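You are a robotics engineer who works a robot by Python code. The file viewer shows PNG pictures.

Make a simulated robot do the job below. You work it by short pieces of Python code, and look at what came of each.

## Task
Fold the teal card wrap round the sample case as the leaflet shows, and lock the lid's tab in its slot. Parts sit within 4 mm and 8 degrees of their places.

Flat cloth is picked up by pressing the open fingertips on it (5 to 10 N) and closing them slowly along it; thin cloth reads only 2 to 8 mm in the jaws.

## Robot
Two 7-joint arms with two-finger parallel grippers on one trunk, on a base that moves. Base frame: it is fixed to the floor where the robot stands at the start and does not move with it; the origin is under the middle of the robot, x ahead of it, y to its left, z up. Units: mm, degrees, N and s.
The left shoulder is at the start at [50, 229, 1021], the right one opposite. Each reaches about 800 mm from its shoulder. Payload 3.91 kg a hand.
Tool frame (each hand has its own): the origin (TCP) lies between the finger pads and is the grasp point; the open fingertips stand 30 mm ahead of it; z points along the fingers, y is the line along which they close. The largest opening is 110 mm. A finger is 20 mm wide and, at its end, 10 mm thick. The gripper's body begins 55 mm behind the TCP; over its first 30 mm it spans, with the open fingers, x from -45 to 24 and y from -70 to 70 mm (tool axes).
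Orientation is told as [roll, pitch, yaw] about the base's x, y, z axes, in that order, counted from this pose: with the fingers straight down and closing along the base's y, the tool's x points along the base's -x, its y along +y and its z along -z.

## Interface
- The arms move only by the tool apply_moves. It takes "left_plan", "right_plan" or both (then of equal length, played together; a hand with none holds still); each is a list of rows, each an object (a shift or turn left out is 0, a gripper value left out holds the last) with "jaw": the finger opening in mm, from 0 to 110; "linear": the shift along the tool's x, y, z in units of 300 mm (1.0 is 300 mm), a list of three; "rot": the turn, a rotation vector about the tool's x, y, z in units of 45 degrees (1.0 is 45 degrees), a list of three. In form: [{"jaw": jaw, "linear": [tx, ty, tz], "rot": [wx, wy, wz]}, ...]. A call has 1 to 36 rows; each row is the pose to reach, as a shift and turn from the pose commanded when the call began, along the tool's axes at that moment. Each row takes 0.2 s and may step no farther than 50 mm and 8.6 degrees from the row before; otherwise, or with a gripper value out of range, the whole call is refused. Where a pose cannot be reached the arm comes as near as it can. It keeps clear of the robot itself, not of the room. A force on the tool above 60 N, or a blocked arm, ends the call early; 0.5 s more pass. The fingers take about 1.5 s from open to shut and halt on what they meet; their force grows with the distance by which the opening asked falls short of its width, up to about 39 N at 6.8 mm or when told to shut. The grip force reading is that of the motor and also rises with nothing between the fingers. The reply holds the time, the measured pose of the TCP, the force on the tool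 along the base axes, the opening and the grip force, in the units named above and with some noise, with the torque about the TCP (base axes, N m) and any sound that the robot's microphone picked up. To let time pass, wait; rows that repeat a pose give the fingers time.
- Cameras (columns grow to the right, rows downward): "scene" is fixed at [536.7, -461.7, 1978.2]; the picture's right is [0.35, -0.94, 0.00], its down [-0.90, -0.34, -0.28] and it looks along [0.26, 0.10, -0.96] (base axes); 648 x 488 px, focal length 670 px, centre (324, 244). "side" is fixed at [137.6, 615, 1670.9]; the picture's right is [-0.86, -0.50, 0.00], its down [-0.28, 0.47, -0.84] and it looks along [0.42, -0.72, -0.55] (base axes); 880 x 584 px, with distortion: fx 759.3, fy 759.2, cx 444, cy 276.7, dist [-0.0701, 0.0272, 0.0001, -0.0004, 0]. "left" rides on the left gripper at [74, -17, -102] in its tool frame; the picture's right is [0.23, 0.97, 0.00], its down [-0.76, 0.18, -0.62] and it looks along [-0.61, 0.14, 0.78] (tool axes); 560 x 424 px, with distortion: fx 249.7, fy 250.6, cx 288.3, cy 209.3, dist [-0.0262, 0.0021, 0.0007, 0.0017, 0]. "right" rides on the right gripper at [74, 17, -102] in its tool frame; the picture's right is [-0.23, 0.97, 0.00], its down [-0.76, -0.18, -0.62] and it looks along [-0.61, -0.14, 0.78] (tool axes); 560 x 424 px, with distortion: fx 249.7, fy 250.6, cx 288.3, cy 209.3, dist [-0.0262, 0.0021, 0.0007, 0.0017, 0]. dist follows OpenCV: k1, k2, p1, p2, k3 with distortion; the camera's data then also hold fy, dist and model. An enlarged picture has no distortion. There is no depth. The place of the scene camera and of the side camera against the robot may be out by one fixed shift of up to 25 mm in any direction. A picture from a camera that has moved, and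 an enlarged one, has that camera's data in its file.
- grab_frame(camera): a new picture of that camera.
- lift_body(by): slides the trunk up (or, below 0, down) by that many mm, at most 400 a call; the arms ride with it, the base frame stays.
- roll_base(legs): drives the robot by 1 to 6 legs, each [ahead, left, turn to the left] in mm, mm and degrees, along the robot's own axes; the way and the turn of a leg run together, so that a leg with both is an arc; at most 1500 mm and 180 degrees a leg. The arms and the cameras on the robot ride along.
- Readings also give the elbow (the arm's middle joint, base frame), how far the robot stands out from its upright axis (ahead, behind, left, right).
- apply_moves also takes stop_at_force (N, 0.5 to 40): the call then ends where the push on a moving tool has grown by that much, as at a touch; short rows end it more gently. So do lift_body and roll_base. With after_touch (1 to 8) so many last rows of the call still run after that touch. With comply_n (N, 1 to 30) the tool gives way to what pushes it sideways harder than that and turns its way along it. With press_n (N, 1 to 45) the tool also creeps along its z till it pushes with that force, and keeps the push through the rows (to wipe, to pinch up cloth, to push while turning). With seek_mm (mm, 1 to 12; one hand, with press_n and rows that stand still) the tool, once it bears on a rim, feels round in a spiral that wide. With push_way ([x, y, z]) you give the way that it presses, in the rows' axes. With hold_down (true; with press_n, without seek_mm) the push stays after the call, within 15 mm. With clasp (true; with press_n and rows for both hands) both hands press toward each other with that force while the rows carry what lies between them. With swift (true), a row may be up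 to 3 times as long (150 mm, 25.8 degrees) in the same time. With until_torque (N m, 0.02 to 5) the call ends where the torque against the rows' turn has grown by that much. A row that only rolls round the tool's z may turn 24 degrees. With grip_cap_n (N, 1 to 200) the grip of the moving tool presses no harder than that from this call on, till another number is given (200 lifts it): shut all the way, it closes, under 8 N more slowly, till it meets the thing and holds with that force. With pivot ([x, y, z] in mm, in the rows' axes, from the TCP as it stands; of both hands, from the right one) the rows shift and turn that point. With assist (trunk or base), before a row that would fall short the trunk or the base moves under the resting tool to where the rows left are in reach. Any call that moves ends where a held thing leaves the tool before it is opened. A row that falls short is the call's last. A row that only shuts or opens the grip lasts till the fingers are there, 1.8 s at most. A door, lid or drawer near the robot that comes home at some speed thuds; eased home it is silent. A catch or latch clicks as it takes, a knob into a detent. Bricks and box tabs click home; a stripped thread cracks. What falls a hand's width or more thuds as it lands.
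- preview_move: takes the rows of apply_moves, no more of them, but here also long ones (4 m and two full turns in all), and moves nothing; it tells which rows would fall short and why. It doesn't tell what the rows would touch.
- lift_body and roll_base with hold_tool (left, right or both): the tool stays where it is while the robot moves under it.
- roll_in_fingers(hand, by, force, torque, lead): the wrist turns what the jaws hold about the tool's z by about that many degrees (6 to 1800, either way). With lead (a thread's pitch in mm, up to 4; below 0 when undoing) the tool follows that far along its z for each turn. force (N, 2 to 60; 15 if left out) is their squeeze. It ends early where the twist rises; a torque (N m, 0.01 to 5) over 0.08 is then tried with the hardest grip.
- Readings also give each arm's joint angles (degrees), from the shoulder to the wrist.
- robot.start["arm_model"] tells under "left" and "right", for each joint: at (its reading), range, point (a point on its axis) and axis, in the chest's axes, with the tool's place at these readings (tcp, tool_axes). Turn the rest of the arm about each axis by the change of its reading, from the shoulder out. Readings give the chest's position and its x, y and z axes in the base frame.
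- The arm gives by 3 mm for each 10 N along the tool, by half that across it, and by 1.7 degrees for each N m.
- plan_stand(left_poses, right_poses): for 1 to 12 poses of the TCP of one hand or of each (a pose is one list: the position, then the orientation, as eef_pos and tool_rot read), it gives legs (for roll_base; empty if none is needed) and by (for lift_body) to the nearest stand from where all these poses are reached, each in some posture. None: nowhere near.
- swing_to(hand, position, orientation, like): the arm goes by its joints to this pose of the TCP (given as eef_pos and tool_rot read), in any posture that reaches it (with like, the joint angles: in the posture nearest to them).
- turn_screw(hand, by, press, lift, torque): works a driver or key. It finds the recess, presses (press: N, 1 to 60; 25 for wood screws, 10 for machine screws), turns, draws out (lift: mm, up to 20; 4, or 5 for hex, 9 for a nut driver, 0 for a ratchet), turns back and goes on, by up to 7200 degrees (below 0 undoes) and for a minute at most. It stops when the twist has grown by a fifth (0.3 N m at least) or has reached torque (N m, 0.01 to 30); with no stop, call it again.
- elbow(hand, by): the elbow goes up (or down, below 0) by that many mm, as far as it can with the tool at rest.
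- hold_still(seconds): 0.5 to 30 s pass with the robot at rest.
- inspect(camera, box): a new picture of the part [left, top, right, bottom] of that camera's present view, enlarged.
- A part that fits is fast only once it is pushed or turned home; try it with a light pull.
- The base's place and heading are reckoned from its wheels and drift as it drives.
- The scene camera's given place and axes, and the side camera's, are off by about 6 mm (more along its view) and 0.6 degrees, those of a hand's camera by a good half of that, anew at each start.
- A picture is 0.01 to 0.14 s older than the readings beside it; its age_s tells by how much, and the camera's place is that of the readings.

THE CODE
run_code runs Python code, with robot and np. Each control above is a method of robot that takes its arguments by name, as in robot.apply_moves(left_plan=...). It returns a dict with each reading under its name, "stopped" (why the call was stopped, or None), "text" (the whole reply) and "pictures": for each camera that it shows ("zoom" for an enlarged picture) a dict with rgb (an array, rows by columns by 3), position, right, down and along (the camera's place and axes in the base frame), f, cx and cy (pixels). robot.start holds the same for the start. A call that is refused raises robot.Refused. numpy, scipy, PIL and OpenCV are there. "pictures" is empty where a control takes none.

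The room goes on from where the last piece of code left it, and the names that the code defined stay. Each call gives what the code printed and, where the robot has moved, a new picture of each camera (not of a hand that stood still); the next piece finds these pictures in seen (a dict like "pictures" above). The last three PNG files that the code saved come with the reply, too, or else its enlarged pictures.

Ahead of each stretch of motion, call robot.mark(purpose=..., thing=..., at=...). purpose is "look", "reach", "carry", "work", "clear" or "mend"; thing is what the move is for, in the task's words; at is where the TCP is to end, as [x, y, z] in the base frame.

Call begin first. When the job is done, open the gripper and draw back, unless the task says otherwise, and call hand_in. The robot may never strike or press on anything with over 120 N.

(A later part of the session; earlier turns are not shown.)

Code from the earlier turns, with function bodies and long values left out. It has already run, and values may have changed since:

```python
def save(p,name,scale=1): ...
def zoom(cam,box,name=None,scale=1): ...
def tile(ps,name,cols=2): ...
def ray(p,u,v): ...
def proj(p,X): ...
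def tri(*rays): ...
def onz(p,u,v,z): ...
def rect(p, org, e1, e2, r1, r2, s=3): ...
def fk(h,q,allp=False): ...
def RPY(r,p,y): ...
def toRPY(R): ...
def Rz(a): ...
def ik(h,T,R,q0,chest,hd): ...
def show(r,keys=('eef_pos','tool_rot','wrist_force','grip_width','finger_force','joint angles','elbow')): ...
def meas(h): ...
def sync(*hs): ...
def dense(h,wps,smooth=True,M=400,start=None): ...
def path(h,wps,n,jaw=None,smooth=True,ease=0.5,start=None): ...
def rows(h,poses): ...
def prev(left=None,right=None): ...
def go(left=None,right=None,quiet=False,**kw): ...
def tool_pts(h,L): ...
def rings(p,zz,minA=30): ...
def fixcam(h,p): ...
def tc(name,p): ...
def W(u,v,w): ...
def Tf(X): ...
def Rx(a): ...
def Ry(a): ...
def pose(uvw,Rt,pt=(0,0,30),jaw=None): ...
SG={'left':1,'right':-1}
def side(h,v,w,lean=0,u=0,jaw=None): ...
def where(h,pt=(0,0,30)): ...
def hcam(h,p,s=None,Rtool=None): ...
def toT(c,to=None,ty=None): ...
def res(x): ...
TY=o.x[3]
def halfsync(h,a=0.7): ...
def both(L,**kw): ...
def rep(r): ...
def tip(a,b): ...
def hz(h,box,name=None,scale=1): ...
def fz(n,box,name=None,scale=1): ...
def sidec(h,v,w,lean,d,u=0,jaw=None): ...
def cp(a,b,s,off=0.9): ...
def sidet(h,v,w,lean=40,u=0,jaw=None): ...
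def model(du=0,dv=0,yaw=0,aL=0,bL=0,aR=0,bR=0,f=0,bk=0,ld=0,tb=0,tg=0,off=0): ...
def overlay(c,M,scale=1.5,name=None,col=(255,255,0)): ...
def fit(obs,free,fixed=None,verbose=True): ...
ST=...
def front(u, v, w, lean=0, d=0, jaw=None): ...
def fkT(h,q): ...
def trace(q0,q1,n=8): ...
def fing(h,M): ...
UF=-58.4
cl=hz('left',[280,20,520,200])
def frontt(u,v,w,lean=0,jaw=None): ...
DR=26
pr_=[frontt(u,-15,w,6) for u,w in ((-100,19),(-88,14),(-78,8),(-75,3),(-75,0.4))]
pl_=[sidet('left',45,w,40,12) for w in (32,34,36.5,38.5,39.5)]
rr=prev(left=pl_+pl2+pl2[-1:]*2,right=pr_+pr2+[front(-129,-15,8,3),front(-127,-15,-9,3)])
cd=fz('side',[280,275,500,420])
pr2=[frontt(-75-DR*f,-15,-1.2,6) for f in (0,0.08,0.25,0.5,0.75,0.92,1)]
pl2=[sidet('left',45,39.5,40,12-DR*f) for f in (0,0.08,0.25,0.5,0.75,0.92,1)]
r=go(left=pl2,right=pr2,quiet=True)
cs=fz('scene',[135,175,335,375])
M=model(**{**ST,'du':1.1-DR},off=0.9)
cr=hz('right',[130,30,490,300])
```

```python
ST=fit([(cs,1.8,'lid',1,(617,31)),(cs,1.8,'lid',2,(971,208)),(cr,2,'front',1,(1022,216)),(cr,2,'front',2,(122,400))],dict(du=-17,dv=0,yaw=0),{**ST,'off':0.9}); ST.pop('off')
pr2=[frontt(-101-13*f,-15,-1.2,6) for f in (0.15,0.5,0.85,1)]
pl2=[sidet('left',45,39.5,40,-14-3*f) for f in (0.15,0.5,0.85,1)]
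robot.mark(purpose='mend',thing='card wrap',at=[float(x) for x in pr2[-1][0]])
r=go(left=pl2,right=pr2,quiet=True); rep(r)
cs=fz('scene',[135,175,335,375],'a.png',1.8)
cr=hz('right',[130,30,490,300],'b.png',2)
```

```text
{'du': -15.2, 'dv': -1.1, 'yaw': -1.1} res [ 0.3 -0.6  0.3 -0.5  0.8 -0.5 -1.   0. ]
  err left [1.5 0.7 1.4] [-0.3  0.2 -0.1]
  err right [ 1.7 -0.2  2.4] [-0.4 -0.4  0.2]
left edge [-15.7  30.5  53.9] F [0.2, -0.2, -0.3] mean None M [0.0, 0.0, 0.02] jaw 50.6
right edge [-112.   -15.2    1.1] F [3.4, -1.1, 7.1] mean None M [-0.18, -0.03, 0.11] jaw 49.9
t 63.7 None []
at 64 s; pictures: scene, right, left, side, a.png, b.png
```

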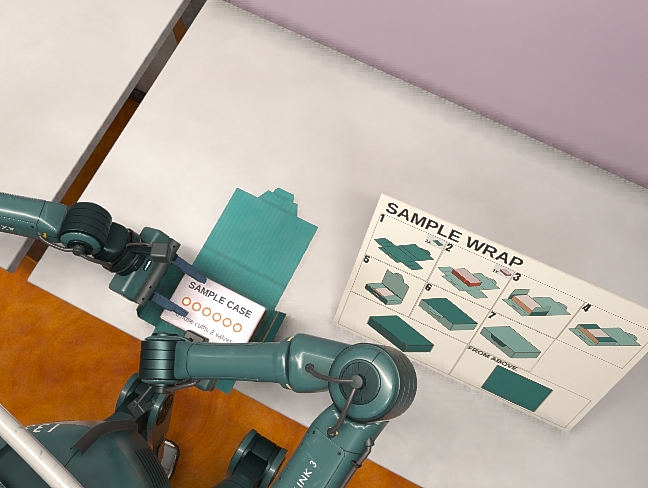

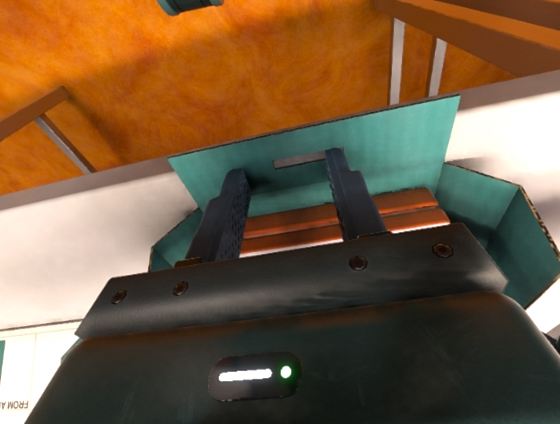

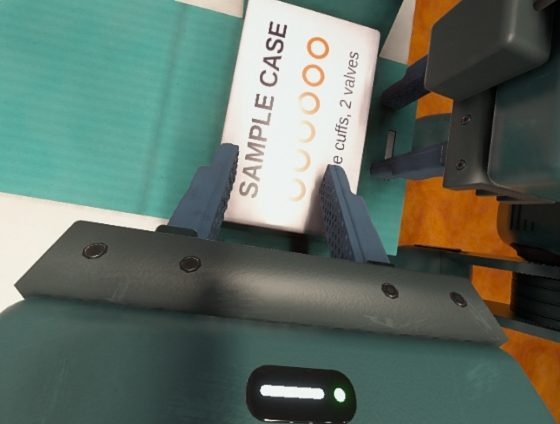

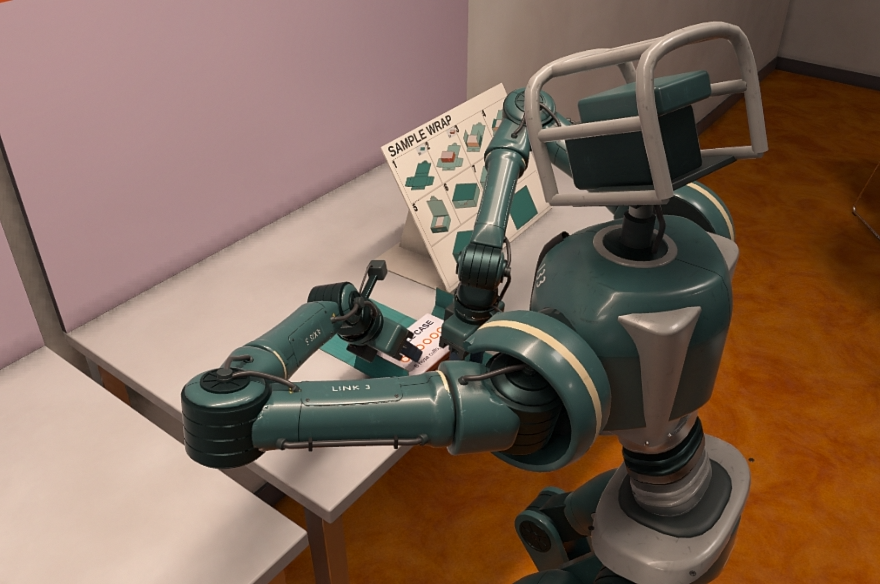

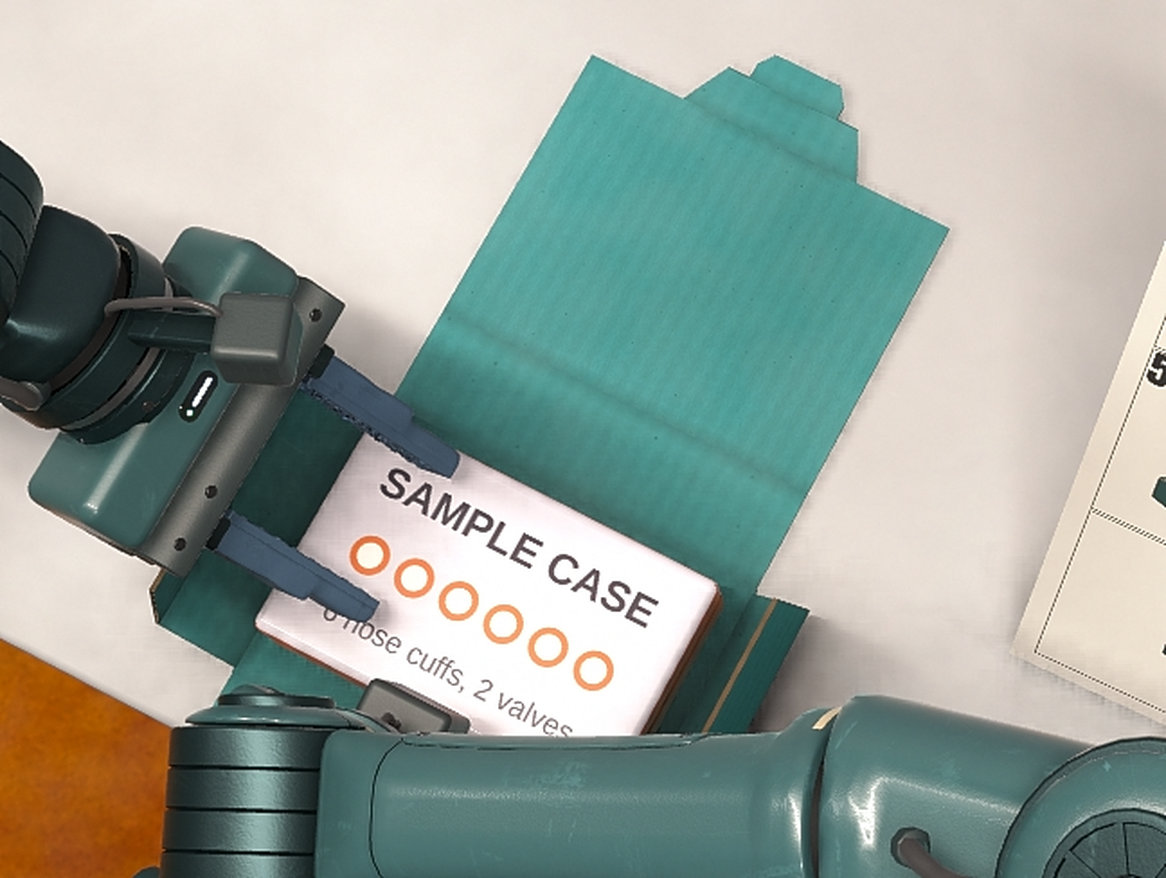

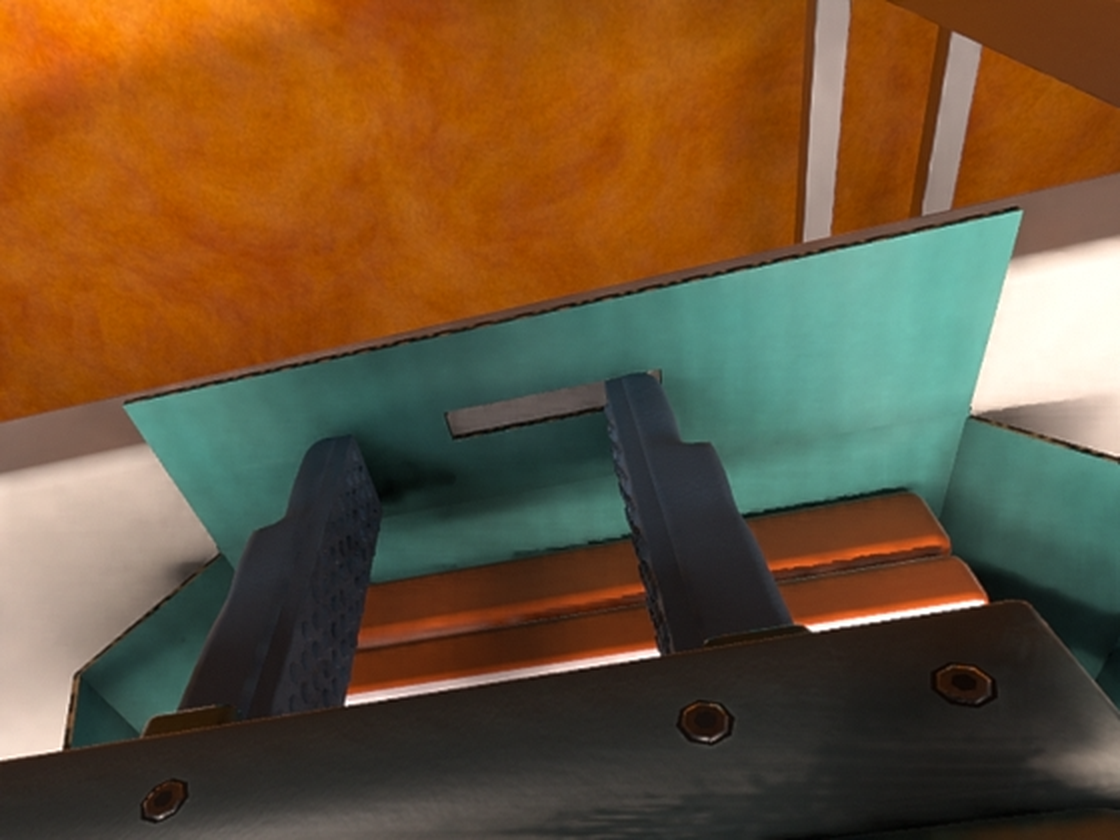

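```python
ST=fit([(cs,1.8,'lid',1,(593,55)),(cs,1.8,'lid',2,(950,229)),(cr,2,'front',1,(1022,211)),(cr,2,'front',2,(125,406))],dict(du=-17,dv=0,yaw=0),{**ST,'off':0.9}); ST.pop('off')
def pose(uvw,Rt,pt=(0,0,30),jaw=None):
    R=Rz(TY+ST['yaw'])@Rt; X=Rz(ST['yaw'])@np.array(uvw,float)+[ST['du'],ST['dv'],0]
    return (W(*X)-R@np.array(pt,float),R,jaw)
def Bf(X): return (np.array(X)-[ST['du'],ST['dv'],0])@Rz(ST['yaw'])
def rep(r,pt=(0,0,30)):
    for h in SG: print(h,'pt',Bf(where(h,pt)),'F',r[h+'_wrist_force'],'mean',r.get(h+'_mean force'),'M',r[h+'_moment'],'jaw',r[h+'_grip_width'])
    print('t',r['time_s'],r['stopped'],[(k,r[k]) for k in r if k not in robot.start and 'joints allow' not in k and 'mean' not in k])
pl_=[sidet('left',45,w,40,10) for w in (39.5,39.3,38.5,37,35,33,31.8,31,31)]
pr_=[front(-68,-15,6,6),front(-78,-15,9,6),front(-91,-15,9,6),front(-101,-15,7,7),front(-102.5,-15,1,8),front(-101.5,-15,-4,8),front(-100.5,-15,0,8,7),front(-98.5,-15,0,8,7),front(-97,-15,0,8,7)]
pr2=[front(-59.5-37.5*np.cos(np.radians(t)),-15,37.5*np.sin(np.radians(t)),8+8*t/30,7) for t in (3,8,15,22,30)]+[front(-59.5-a,-15,w,16) for a,w in ((27,16),(22,20))]
rr=prev(left=pl_+pl_[-1:]*7,right=pr_+pr2)
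if 'every row' in rr['text']:
    robot.mark(purpose='work',thing='front wall of the card wrap',at=[float(x) for x in front(-49,-15,27,16)[0]])
    r=go(left=pl_+pl_[-1:]*7,right=pr_+pr2,quiet=True); rep(r,(-10,0,30))
    cr=hz('right',[130,60,490,330]); M=model(**ST,f=50); overlay(cr,M,2,'a.png')
    cl=hz('left',[280,20,520,200]); overlay(cl,M,2,'b.png');
```

```text
{'du': -28.3, 'dv': -1.1, 'yaw': -0.2} res [ 0.1  0.1  0.3 -0.4  0.7 -0.2 -0.6  0.3]
preview: right hand would fall short: row 5, 6, 7, 12, 13, 14, 15, 16 (row 5: the arm would meet the robot's body; short by 6.0 mm and 1.0 degrees; the last pose is in reach with the trunk moved by 50.0 mm; with assist the robot looks for a place from which the rows are in reach)
at 64 s; pictures: scene, side
```

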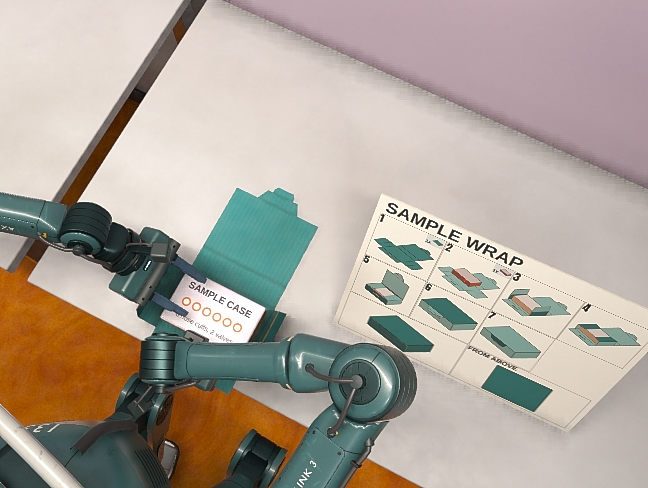

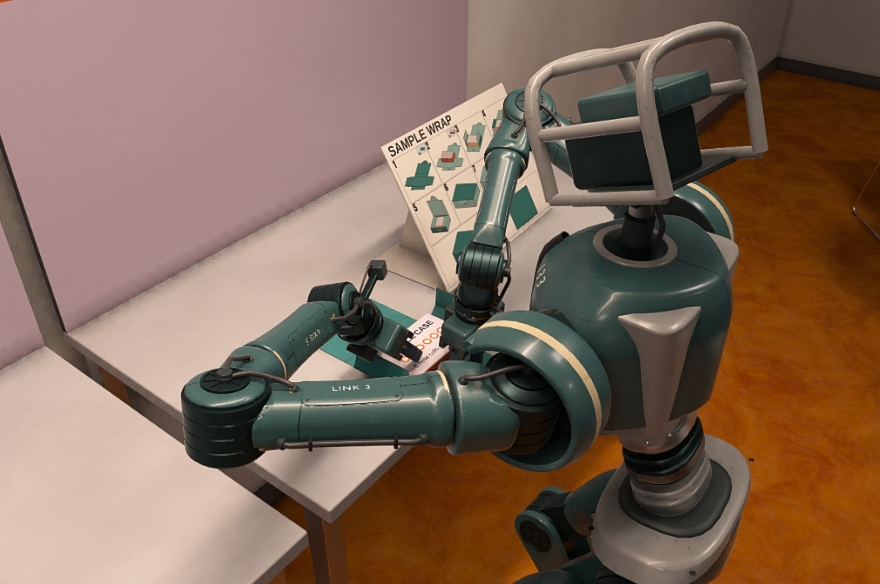

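```python
pr_=[front(-68,-15,6,5.5),front(-78,-15,9,4),front(-91,-15,9,3),front(-101,-15,7,2),front(-102.5,-15,1,2),front(-101.5,-15,-4,2),front(-100.5,-15,0,2,7),front(-98.5,-15,0,2,7),front(-97,-15,0,2,7)]
pr2=[front(-59.5-37.5*np.cos(np.radians(t)),-15,37.5*np.sin(np.radians(t)),2+4*(t/48)**2,7) for t in (3,8,15,23,31,39,48)]+[front(-59.5-a,-15,w,7) for a,w in ((18,23.5),)]
rr=prev(left=pl_+pl_[-1:]*8,right=pr_+pr2)
if 'every row' in rr['text']:
    robot.mark(purpose='work',thing='front wall of the card wrap',at=[float(x) for x in front(-49,-15,27,10)[0]])
    r=go(left=pl_+pl_[-1:]*8,right=pr_+pr2,quiet=True); rep(r,(-10,0,30))
    cr=hz('right',[130,60,490,330]); M=model(**ST,f=60); overlay(cr,M,2,'a.png')
    cl=hz('left',[280,20,520,200]); overlay(cl,M,2,'b.png');
```

```text
preview: every row is in reach
  err left [1.4 0.4 5.3] [-0.7 -0.2  0.5]
  err right [-2.6  0.   0.2] [0.  0.1 0.4]
left pt [11.6 45.2 36.5] F [2.8, 0.0, 9.1] mean None M [-0.11, 0.11, 0.04] jaw 50.1
right pt [-80.1 -15.1  23.7] F [-3.8, -0.4, 1.9] mean None M [0.03, 0.05, 0.11] jaw 49.9
t 67.5 None []
at 68 s; pictures: scene, right, left, side, a.png, b.png
```

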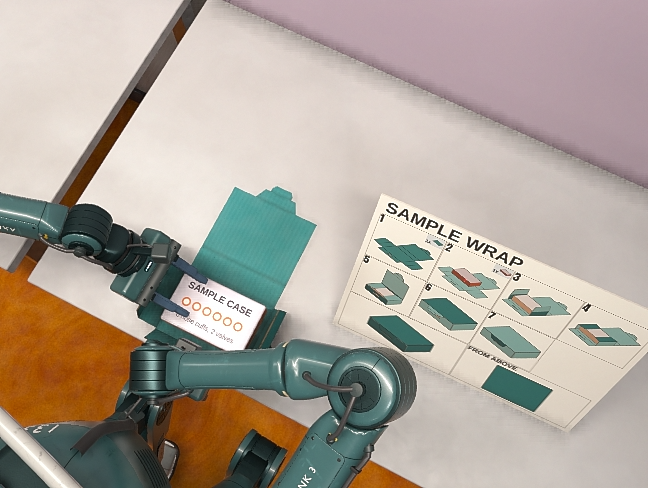

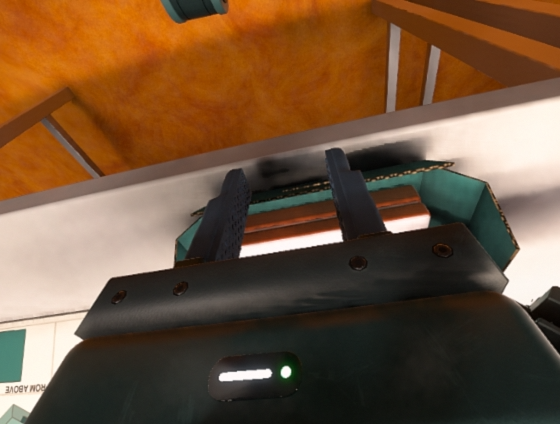

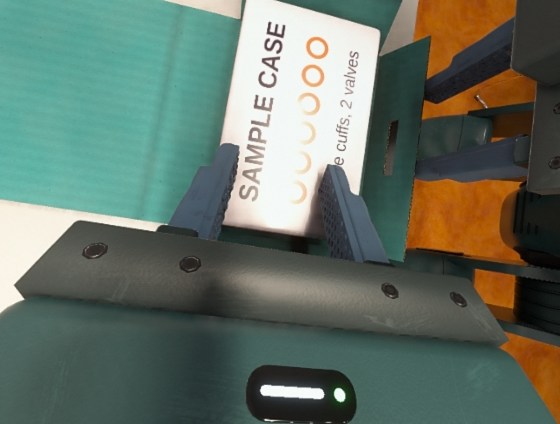

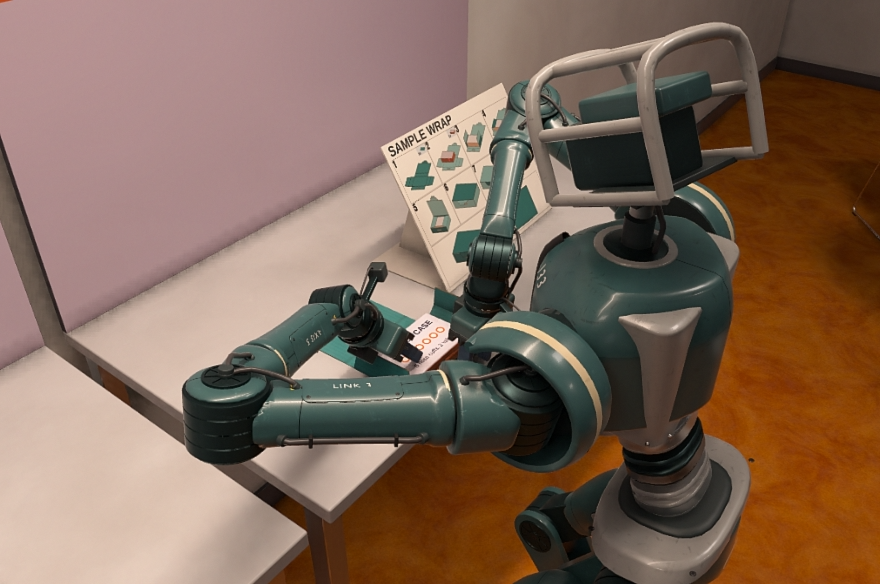

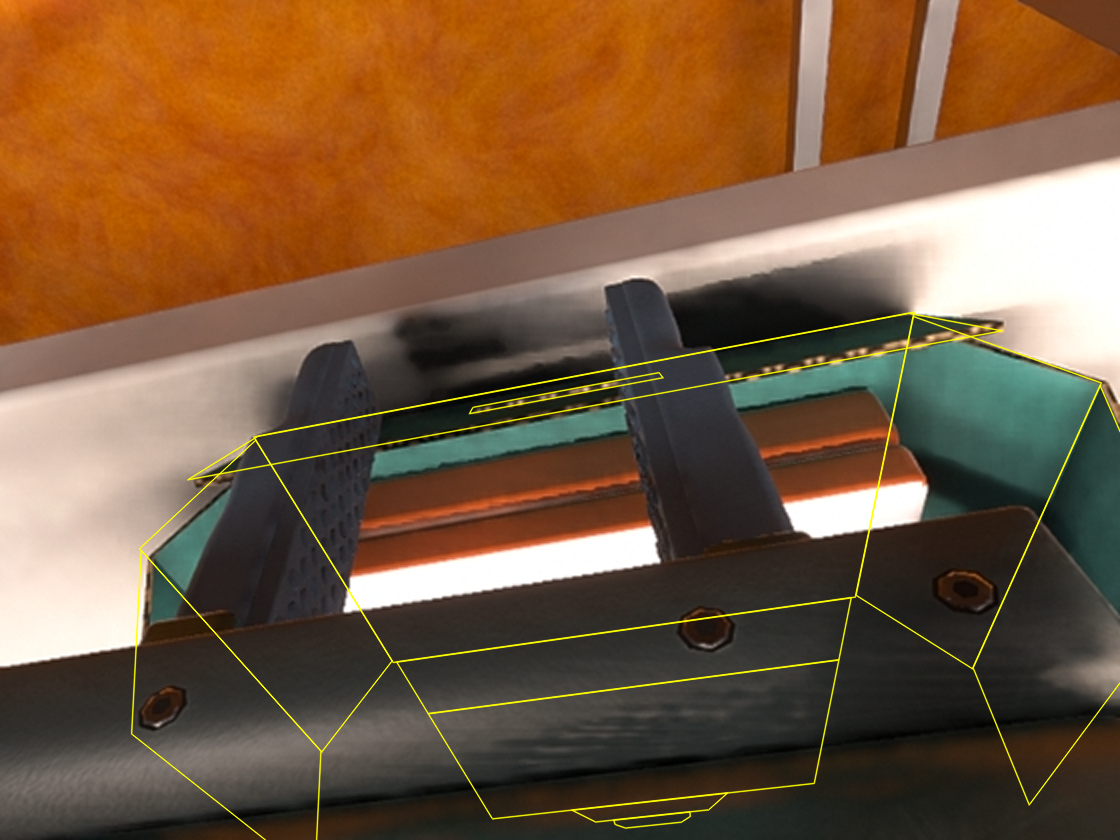

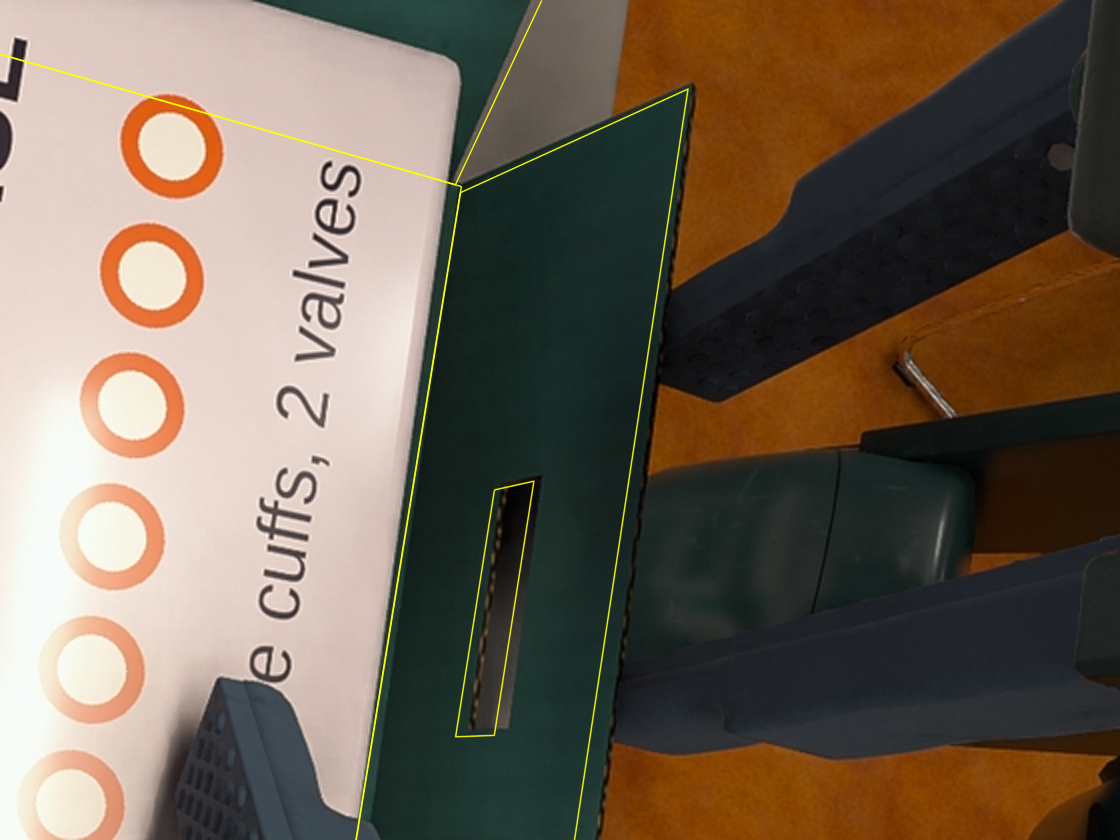

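```python
def fw(t,s,off=0.9):
    t=np.radians(t); return -59.5-s*np.cos(t)-off*np.sin(t), 0.8+s*np.sin(t)-off*np.cos(t)
pr_=[front(-59.5-a,-15,w,l) for a,w,l in ((12,25.5,8),(5,27.5,9))]+[front(fw(t,28.5)[0]+1.2,-15,fw(t,28.5)[1],10) for t in (92,101,108,113,114,114,114,114,114)]
r=go(right=pr_,quiet=True); rep(r,(-10,0,30))
cl=hz('left',[280,20,520,200]); overlay(cl,model(**ST,f=114),1.6,'c.png')
pr_=[front(fw(t,s)[0],-15,fw(t,s)[1],10) for t,s in ((106,29),(92,29),(76,29),(60,31))]+[front(-84,-18,36,10),front(-82,-24,50,12)]
robot.mark(purpose='clear',thing='front wall of the card wrap',at=[float(x) for x in pr_[-1][0]])
r=go(right=pr_,quiet=True); rep(r,(-10,0,30))
cr=hz('right',[130,30,490,300]); M=model(**ST,f=60); overlay(cr,M,2,'a.png')
cl=hz('left',[280,20,520,200]); overlay(cl,M,2,'b.png');
```

```text
err right [-1.7  0.6  0.8] [0.  0.1 0.2]
left pt [11.6 45.2 36.5] F [2.8, -1.0, 9.7] mean [2.72, -0.1, 9.65] M [-0.1, 0.13, 0.06] jaw 50.1
right pt [-49.4 -14.5  28. ] F [-2.5, 0.0, 1.8] mean [-2.27, 0.08, 0.89] M [-0.01, 0.03, 0.04] jaw 49.9
t 69.8 None []
  err right [-0.3  2.1 -2.1] [0.2 0.2 0.2]
left pt [11.6 45.1 36.5] F [2.5, 0.0, 8.9] mean None M [-0.08, 0.16, 0.01] jaw 50.3
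right pt [-82.7 -21.8  47.8] F [-0.1, -0.3, -0.1] mean None M [0.02, 0.0, 0.03] jaw 49.9
t 71.5 None []
at 71 s; pictures: scene, right, side, c.png, a.png, b.png
```

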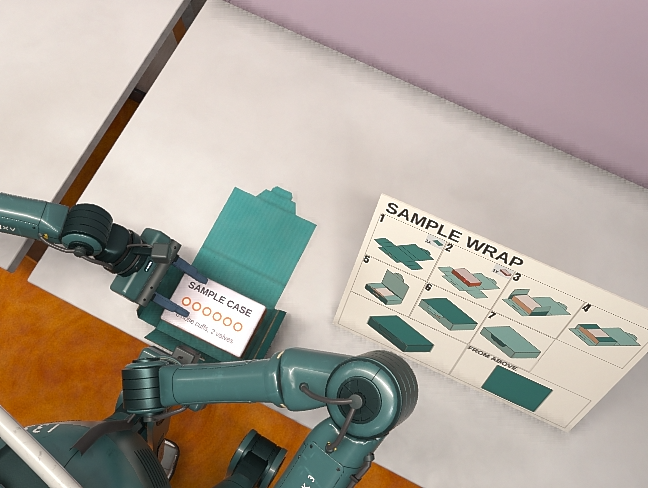

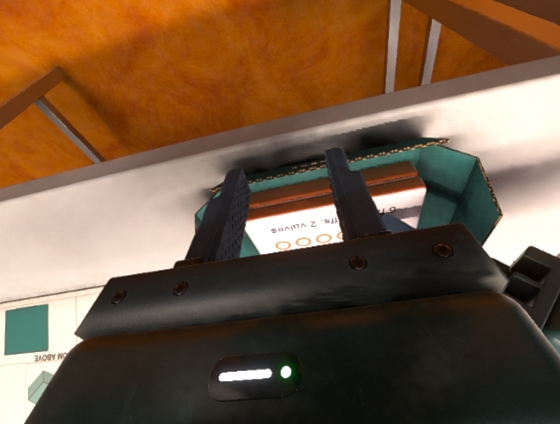

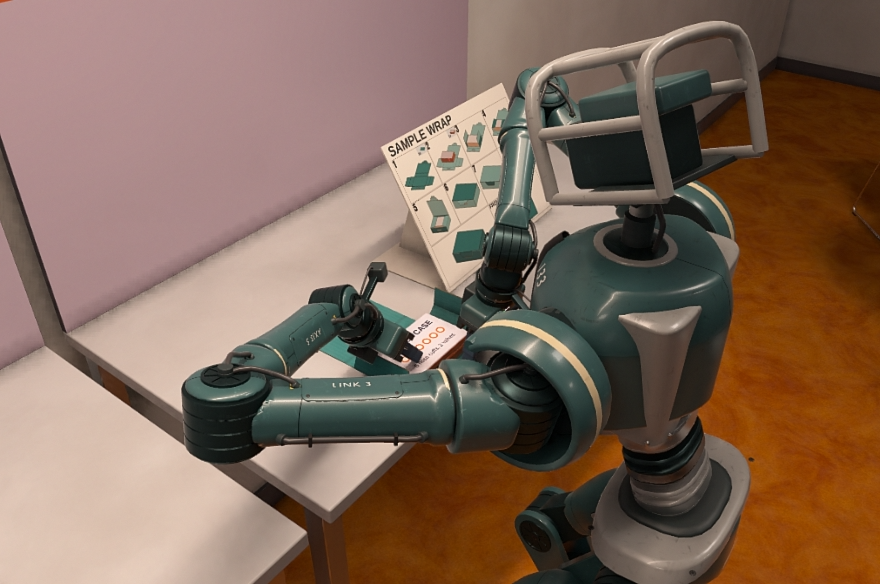

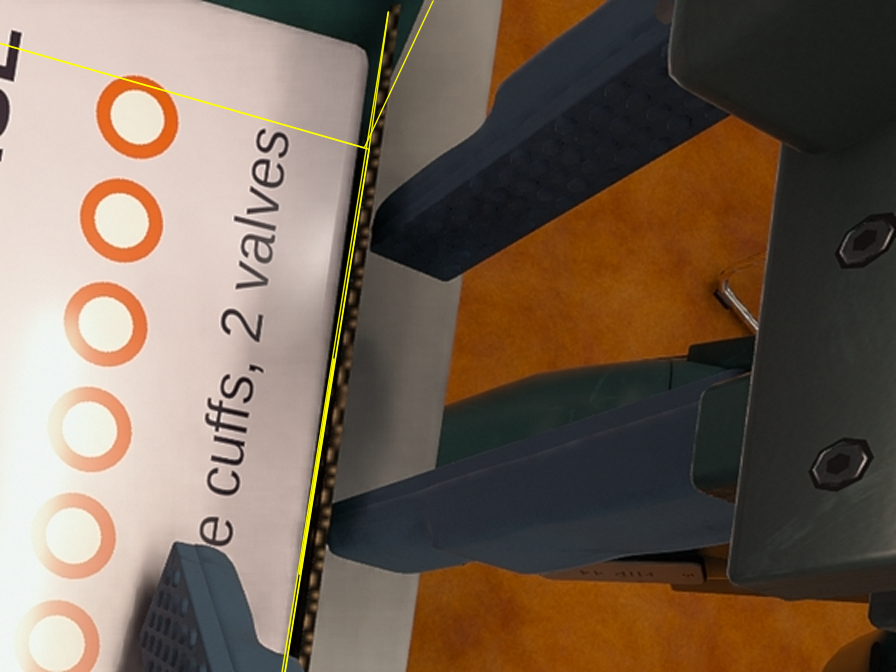

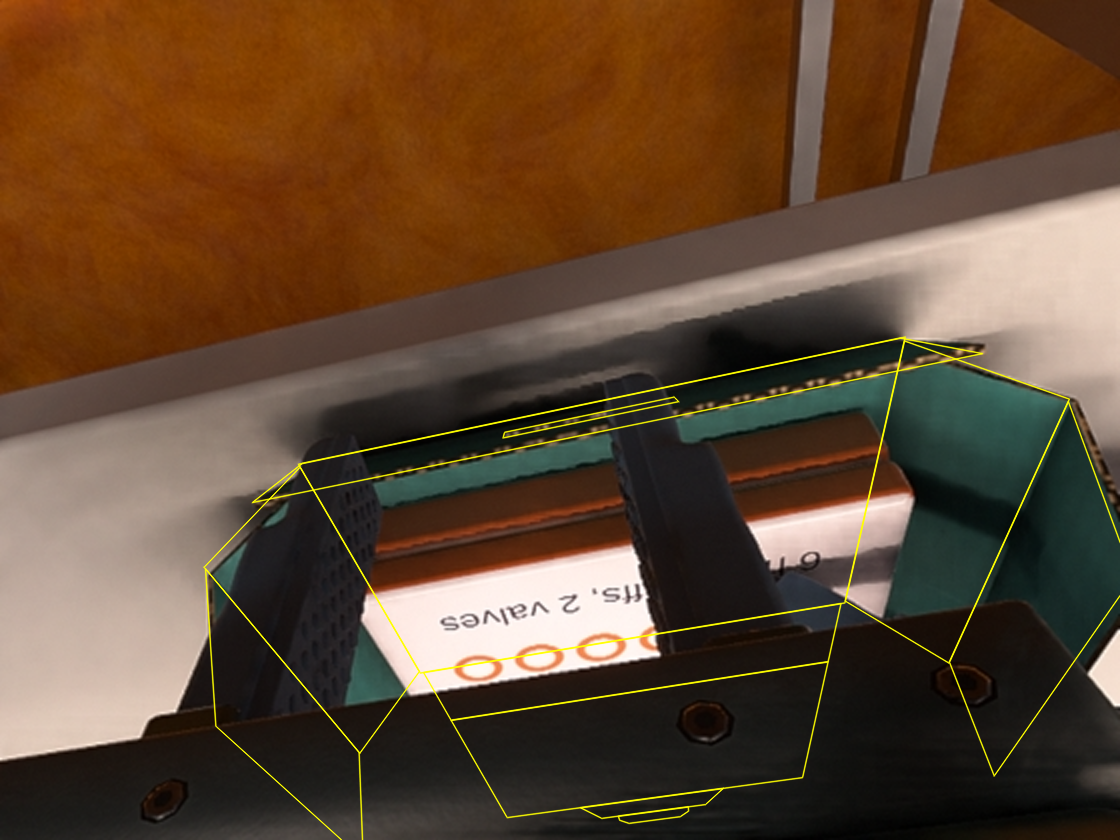

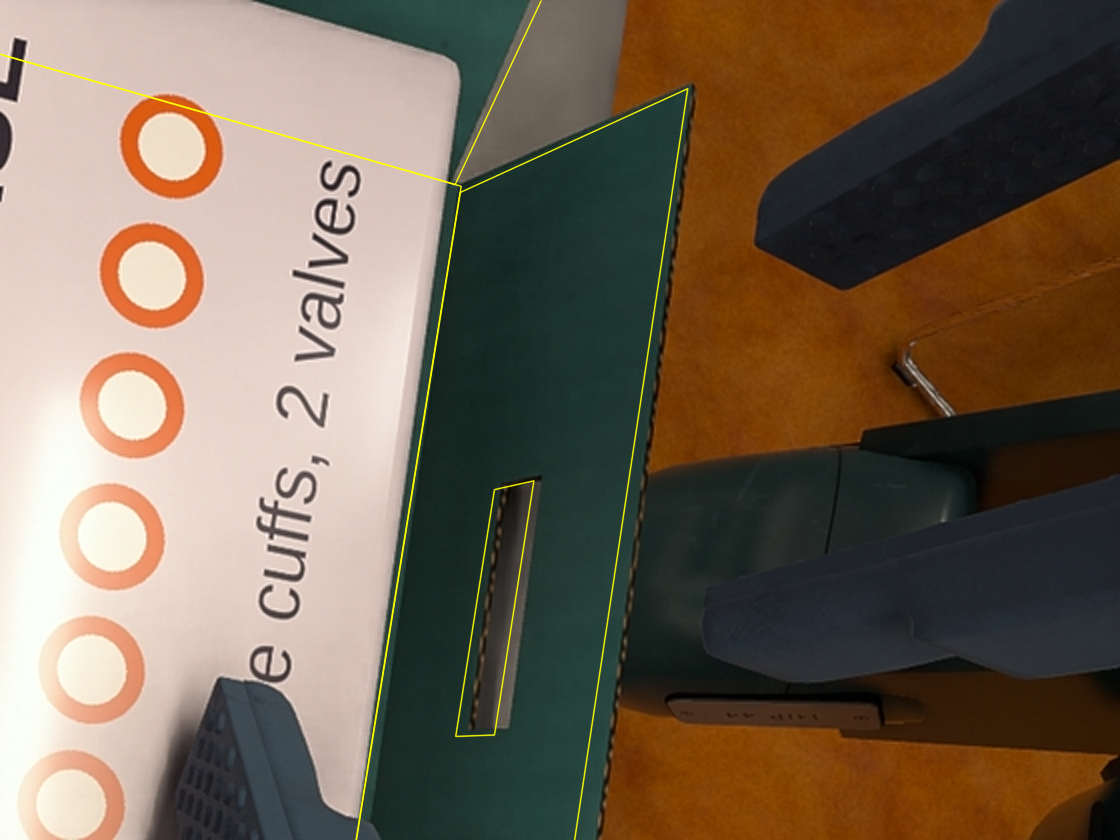

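```python
ST['f']=59.5
JA=108
def holdA(v,w,lean=25,u=-44,jaw=JA): return pose((u,-v,w),Ry(-lean)@RPY(0,0,0),(10,-JA/2,30),jaw)
pl_=path('left',[sidet('left',47,48,40,11)[:2],sidet('left',72,80,40,13)[:2],sidet('left',105,86,40,16)[:2],sidet('left',128,70,40,16)[:2],side('left',109,65,40,16)[:2]],10,ease=0.4)
pl_+=[side('left',*cp(a,b,35),40,16) for a,b in ((55,46),(64,47),(75,49),(86,52))]+[sidet('left',*cp(a,b,15),40,16) for a,b in ((90,62),(91,74),(91,84),(91,92))]
pr_=path('right',[front(-78,-56,60,16)[:2],holdA(114,60)[:2]],14,jaw=JA)+[holdA(v,60) for v in (112,110,108,106)]
fold=[(58,48),(67,52),(77,57),(86,64),(91,73),(92,82),(92,89)]
pr2=[holdA(*cp(a,b,29)) for a,b in fold]; vA,wA=cp(92,89,29); print(vA,wA)
rr=prev(left=pl_+pl_[-1:]*len(pr2),right=pr_+pr2)
if 'every row' in rr['text']:
    robot.mark(purpose='work',thing='side flaps of the card wrap',at=[float(x) for x in pl_[-1][0]])
    r=go(left=pl_,right=pr_,quiet=True); rep(r,(-10,0,30))
    ST.update(aL=91,bL=89); M=model(**ST)
    cr=hz('right',[60,30,520,330]); overlay(cr,M,2,'a.png')
    cl=hz('left',[130,0,500,280]); overlay(cl,M,2,'b.png');
```

```text
52.61017955492231 40.66968080621381
preview: right hand would fall short: row 1, 2, 3, 4, 5, 6, 7, 8 (row 1: the arm would meet the robot's body; short by 3.0 mm and 0.0 degrees; another posture of the arm reaches the last pose; with assist the robot looks for a place from which the rows are in reach)
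at 71 s; pictures: scene, side
```

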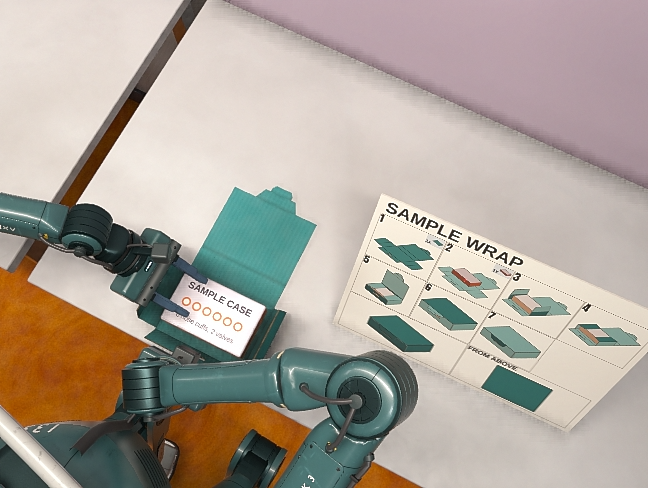

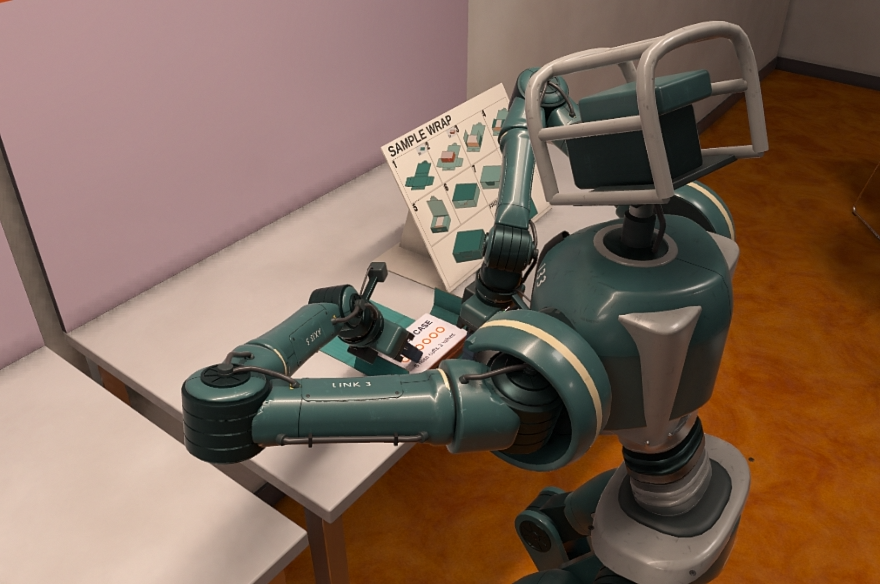

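```python
a_=path('right',[front(-68,-58,60,11)[:2]],6,jaw=JA,ease=0.2)
pr_=a_+path('right',[holdA(114,60)[:2]],8,jaw=JA,ease=0.2,start=a_[-1][:2])+[holdA(v,60) for v in (112,110,108,106)]
rr=prev(left=pl_+pl_[-1:]*len(pr2),right=pr_+pr2)
if 'every row' in rr['text']:
    robot.mark(purpose='work',thing='side flaps of the card wrap',at=[float(x) for x in pl_[-1][0]])
    r=go(left=pl_,right=pr_,quiet=True); rep(r,(-10,0,30))
    ST.update(aL=91,bL=89); M=model(**ST)
    cr=hz('right',[60,30,520,330]); overlay(cr,M,2,'a.png')
    cl=hz('left',[130,0,500,280]); overlay(cl,M,2,'b.png');
```

```text
preview: every row is in reach
  err left [0.  1.1 1. ] [-0.3 -0.   0.2]
  err right [ 0.8  0.1 -2.6] [-0.   0.4  0.1]
left pt [16.  68.2 41.5] F [0.8, 0.0, 2.1] mean None M [0.0, 0.03, -0.02] jaw 50.5
right pt [-25.3 -51.8  65.7] F [0.0, 0.5, 0.1] mean None M [0.02, 0.0, -0.04] jaw 108.1
t 75.4 None []
at 75 s; pictures: scene, right, left, side, a.png, b.png
```

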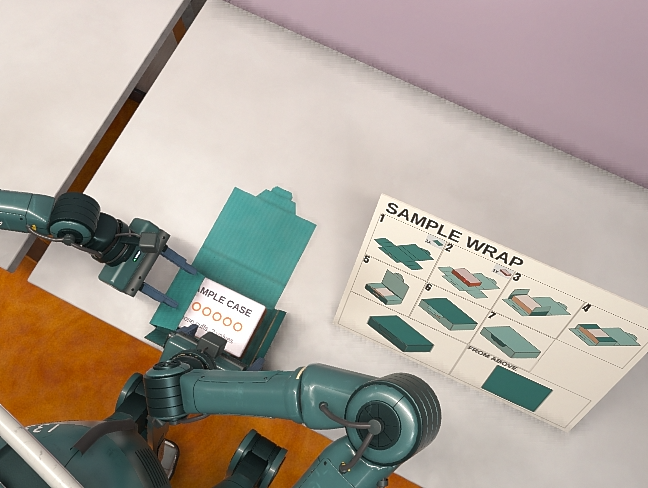

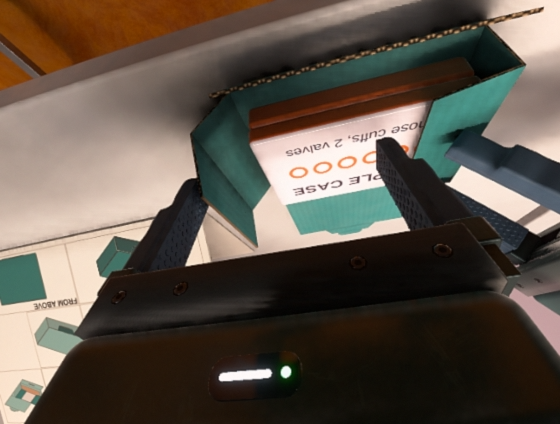

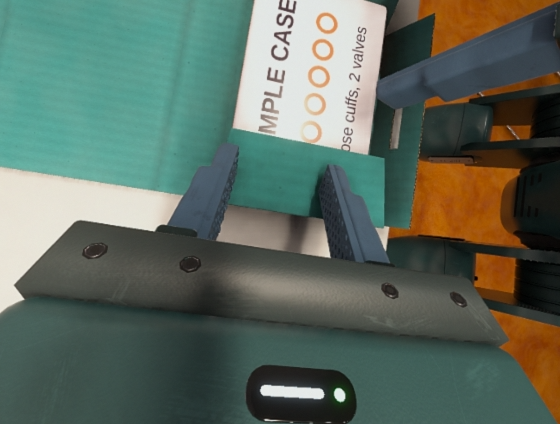

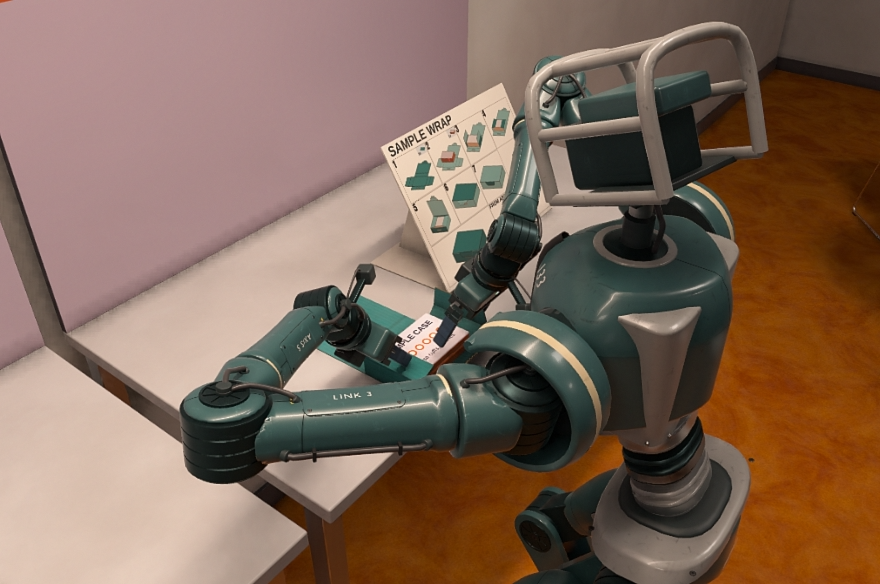

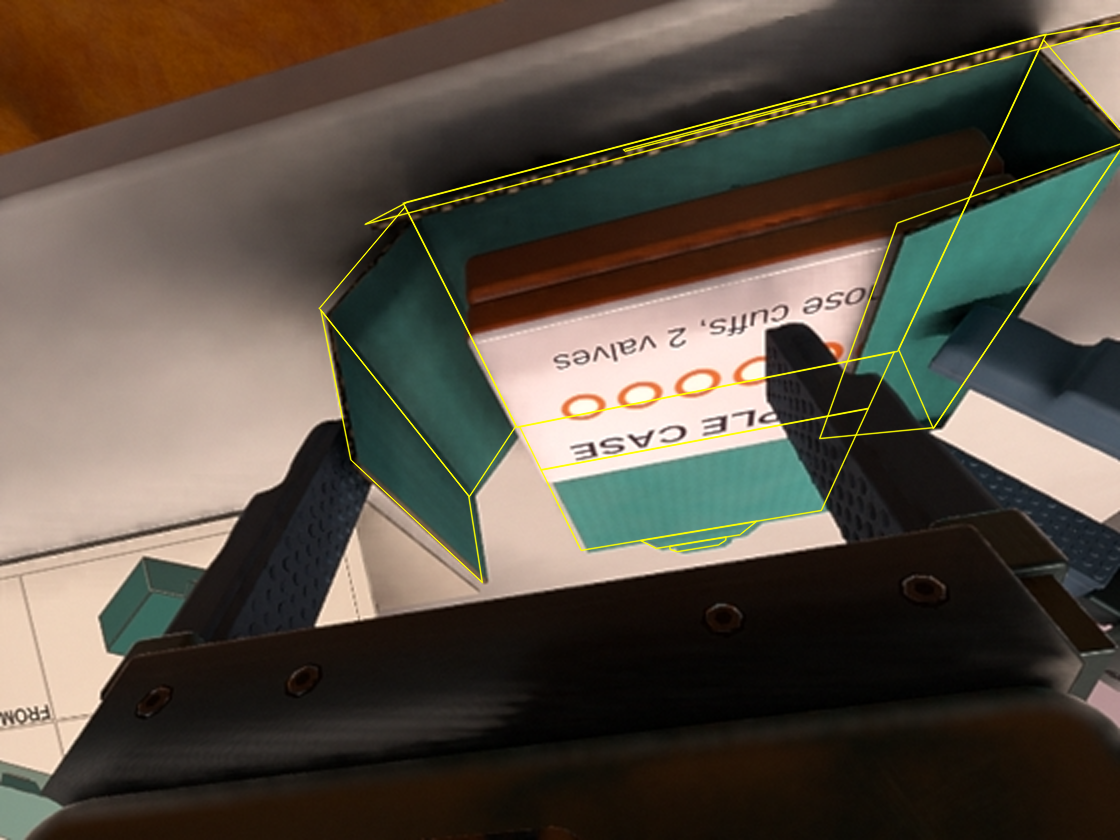

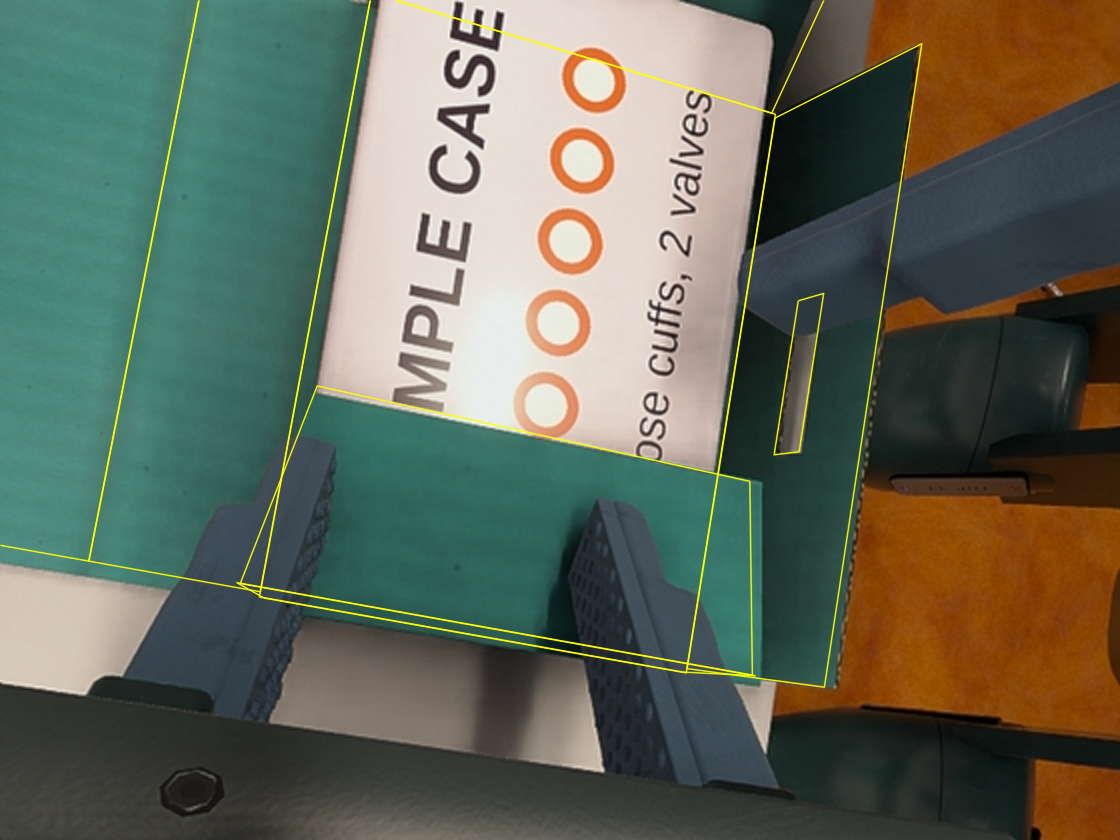

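```python
pr2=[holdA(cp(a,b,27.5)[0],cp(a,b,27.5)[1]+1.2) for a,b in [(55,46),(60,49),(68,53),(77,58),(85,65),(89,74),(90.5,83),(90.5,90)]]
vA=cp(90.5,90,27.5)[0]; pr2+=[holdA(vA,39),holdA(vA,36.8)]
robot.mark(purpose='work',thing='side flaps of the card wrap',at=[float(x) for x in pr2[-1][0]])
r=go(right=pr2,quiet=True); rep(r,(10,0,30))
ST.update(aR=90.5,bR=91,bL=91); M=model(**ST)
cr=hz('right',[60,30,520,330]); overlay(cr,M,2,'a.png')
cs=fz('scene',[135,175,335,375]); overlay(cs,M,1.8,'b.png');
```

```text
err right [-0.1  2.4  1.5] [-0.  -0.1  0. ]
left pt [15.6 52.9 54. ] F [0.3, -0.1, 0.1] mean None M [0.0, 0.02, -0.01] jaw 50.5
right pt [-44.3   1.2  38.3] F [-1.3, -1.6, 16.7] mean None M [-0.13, -0.05, 0.01] jaw 108.1
t 77.7 None []
at 78 s; pictures: scene, right, side, a.png, b.png
```

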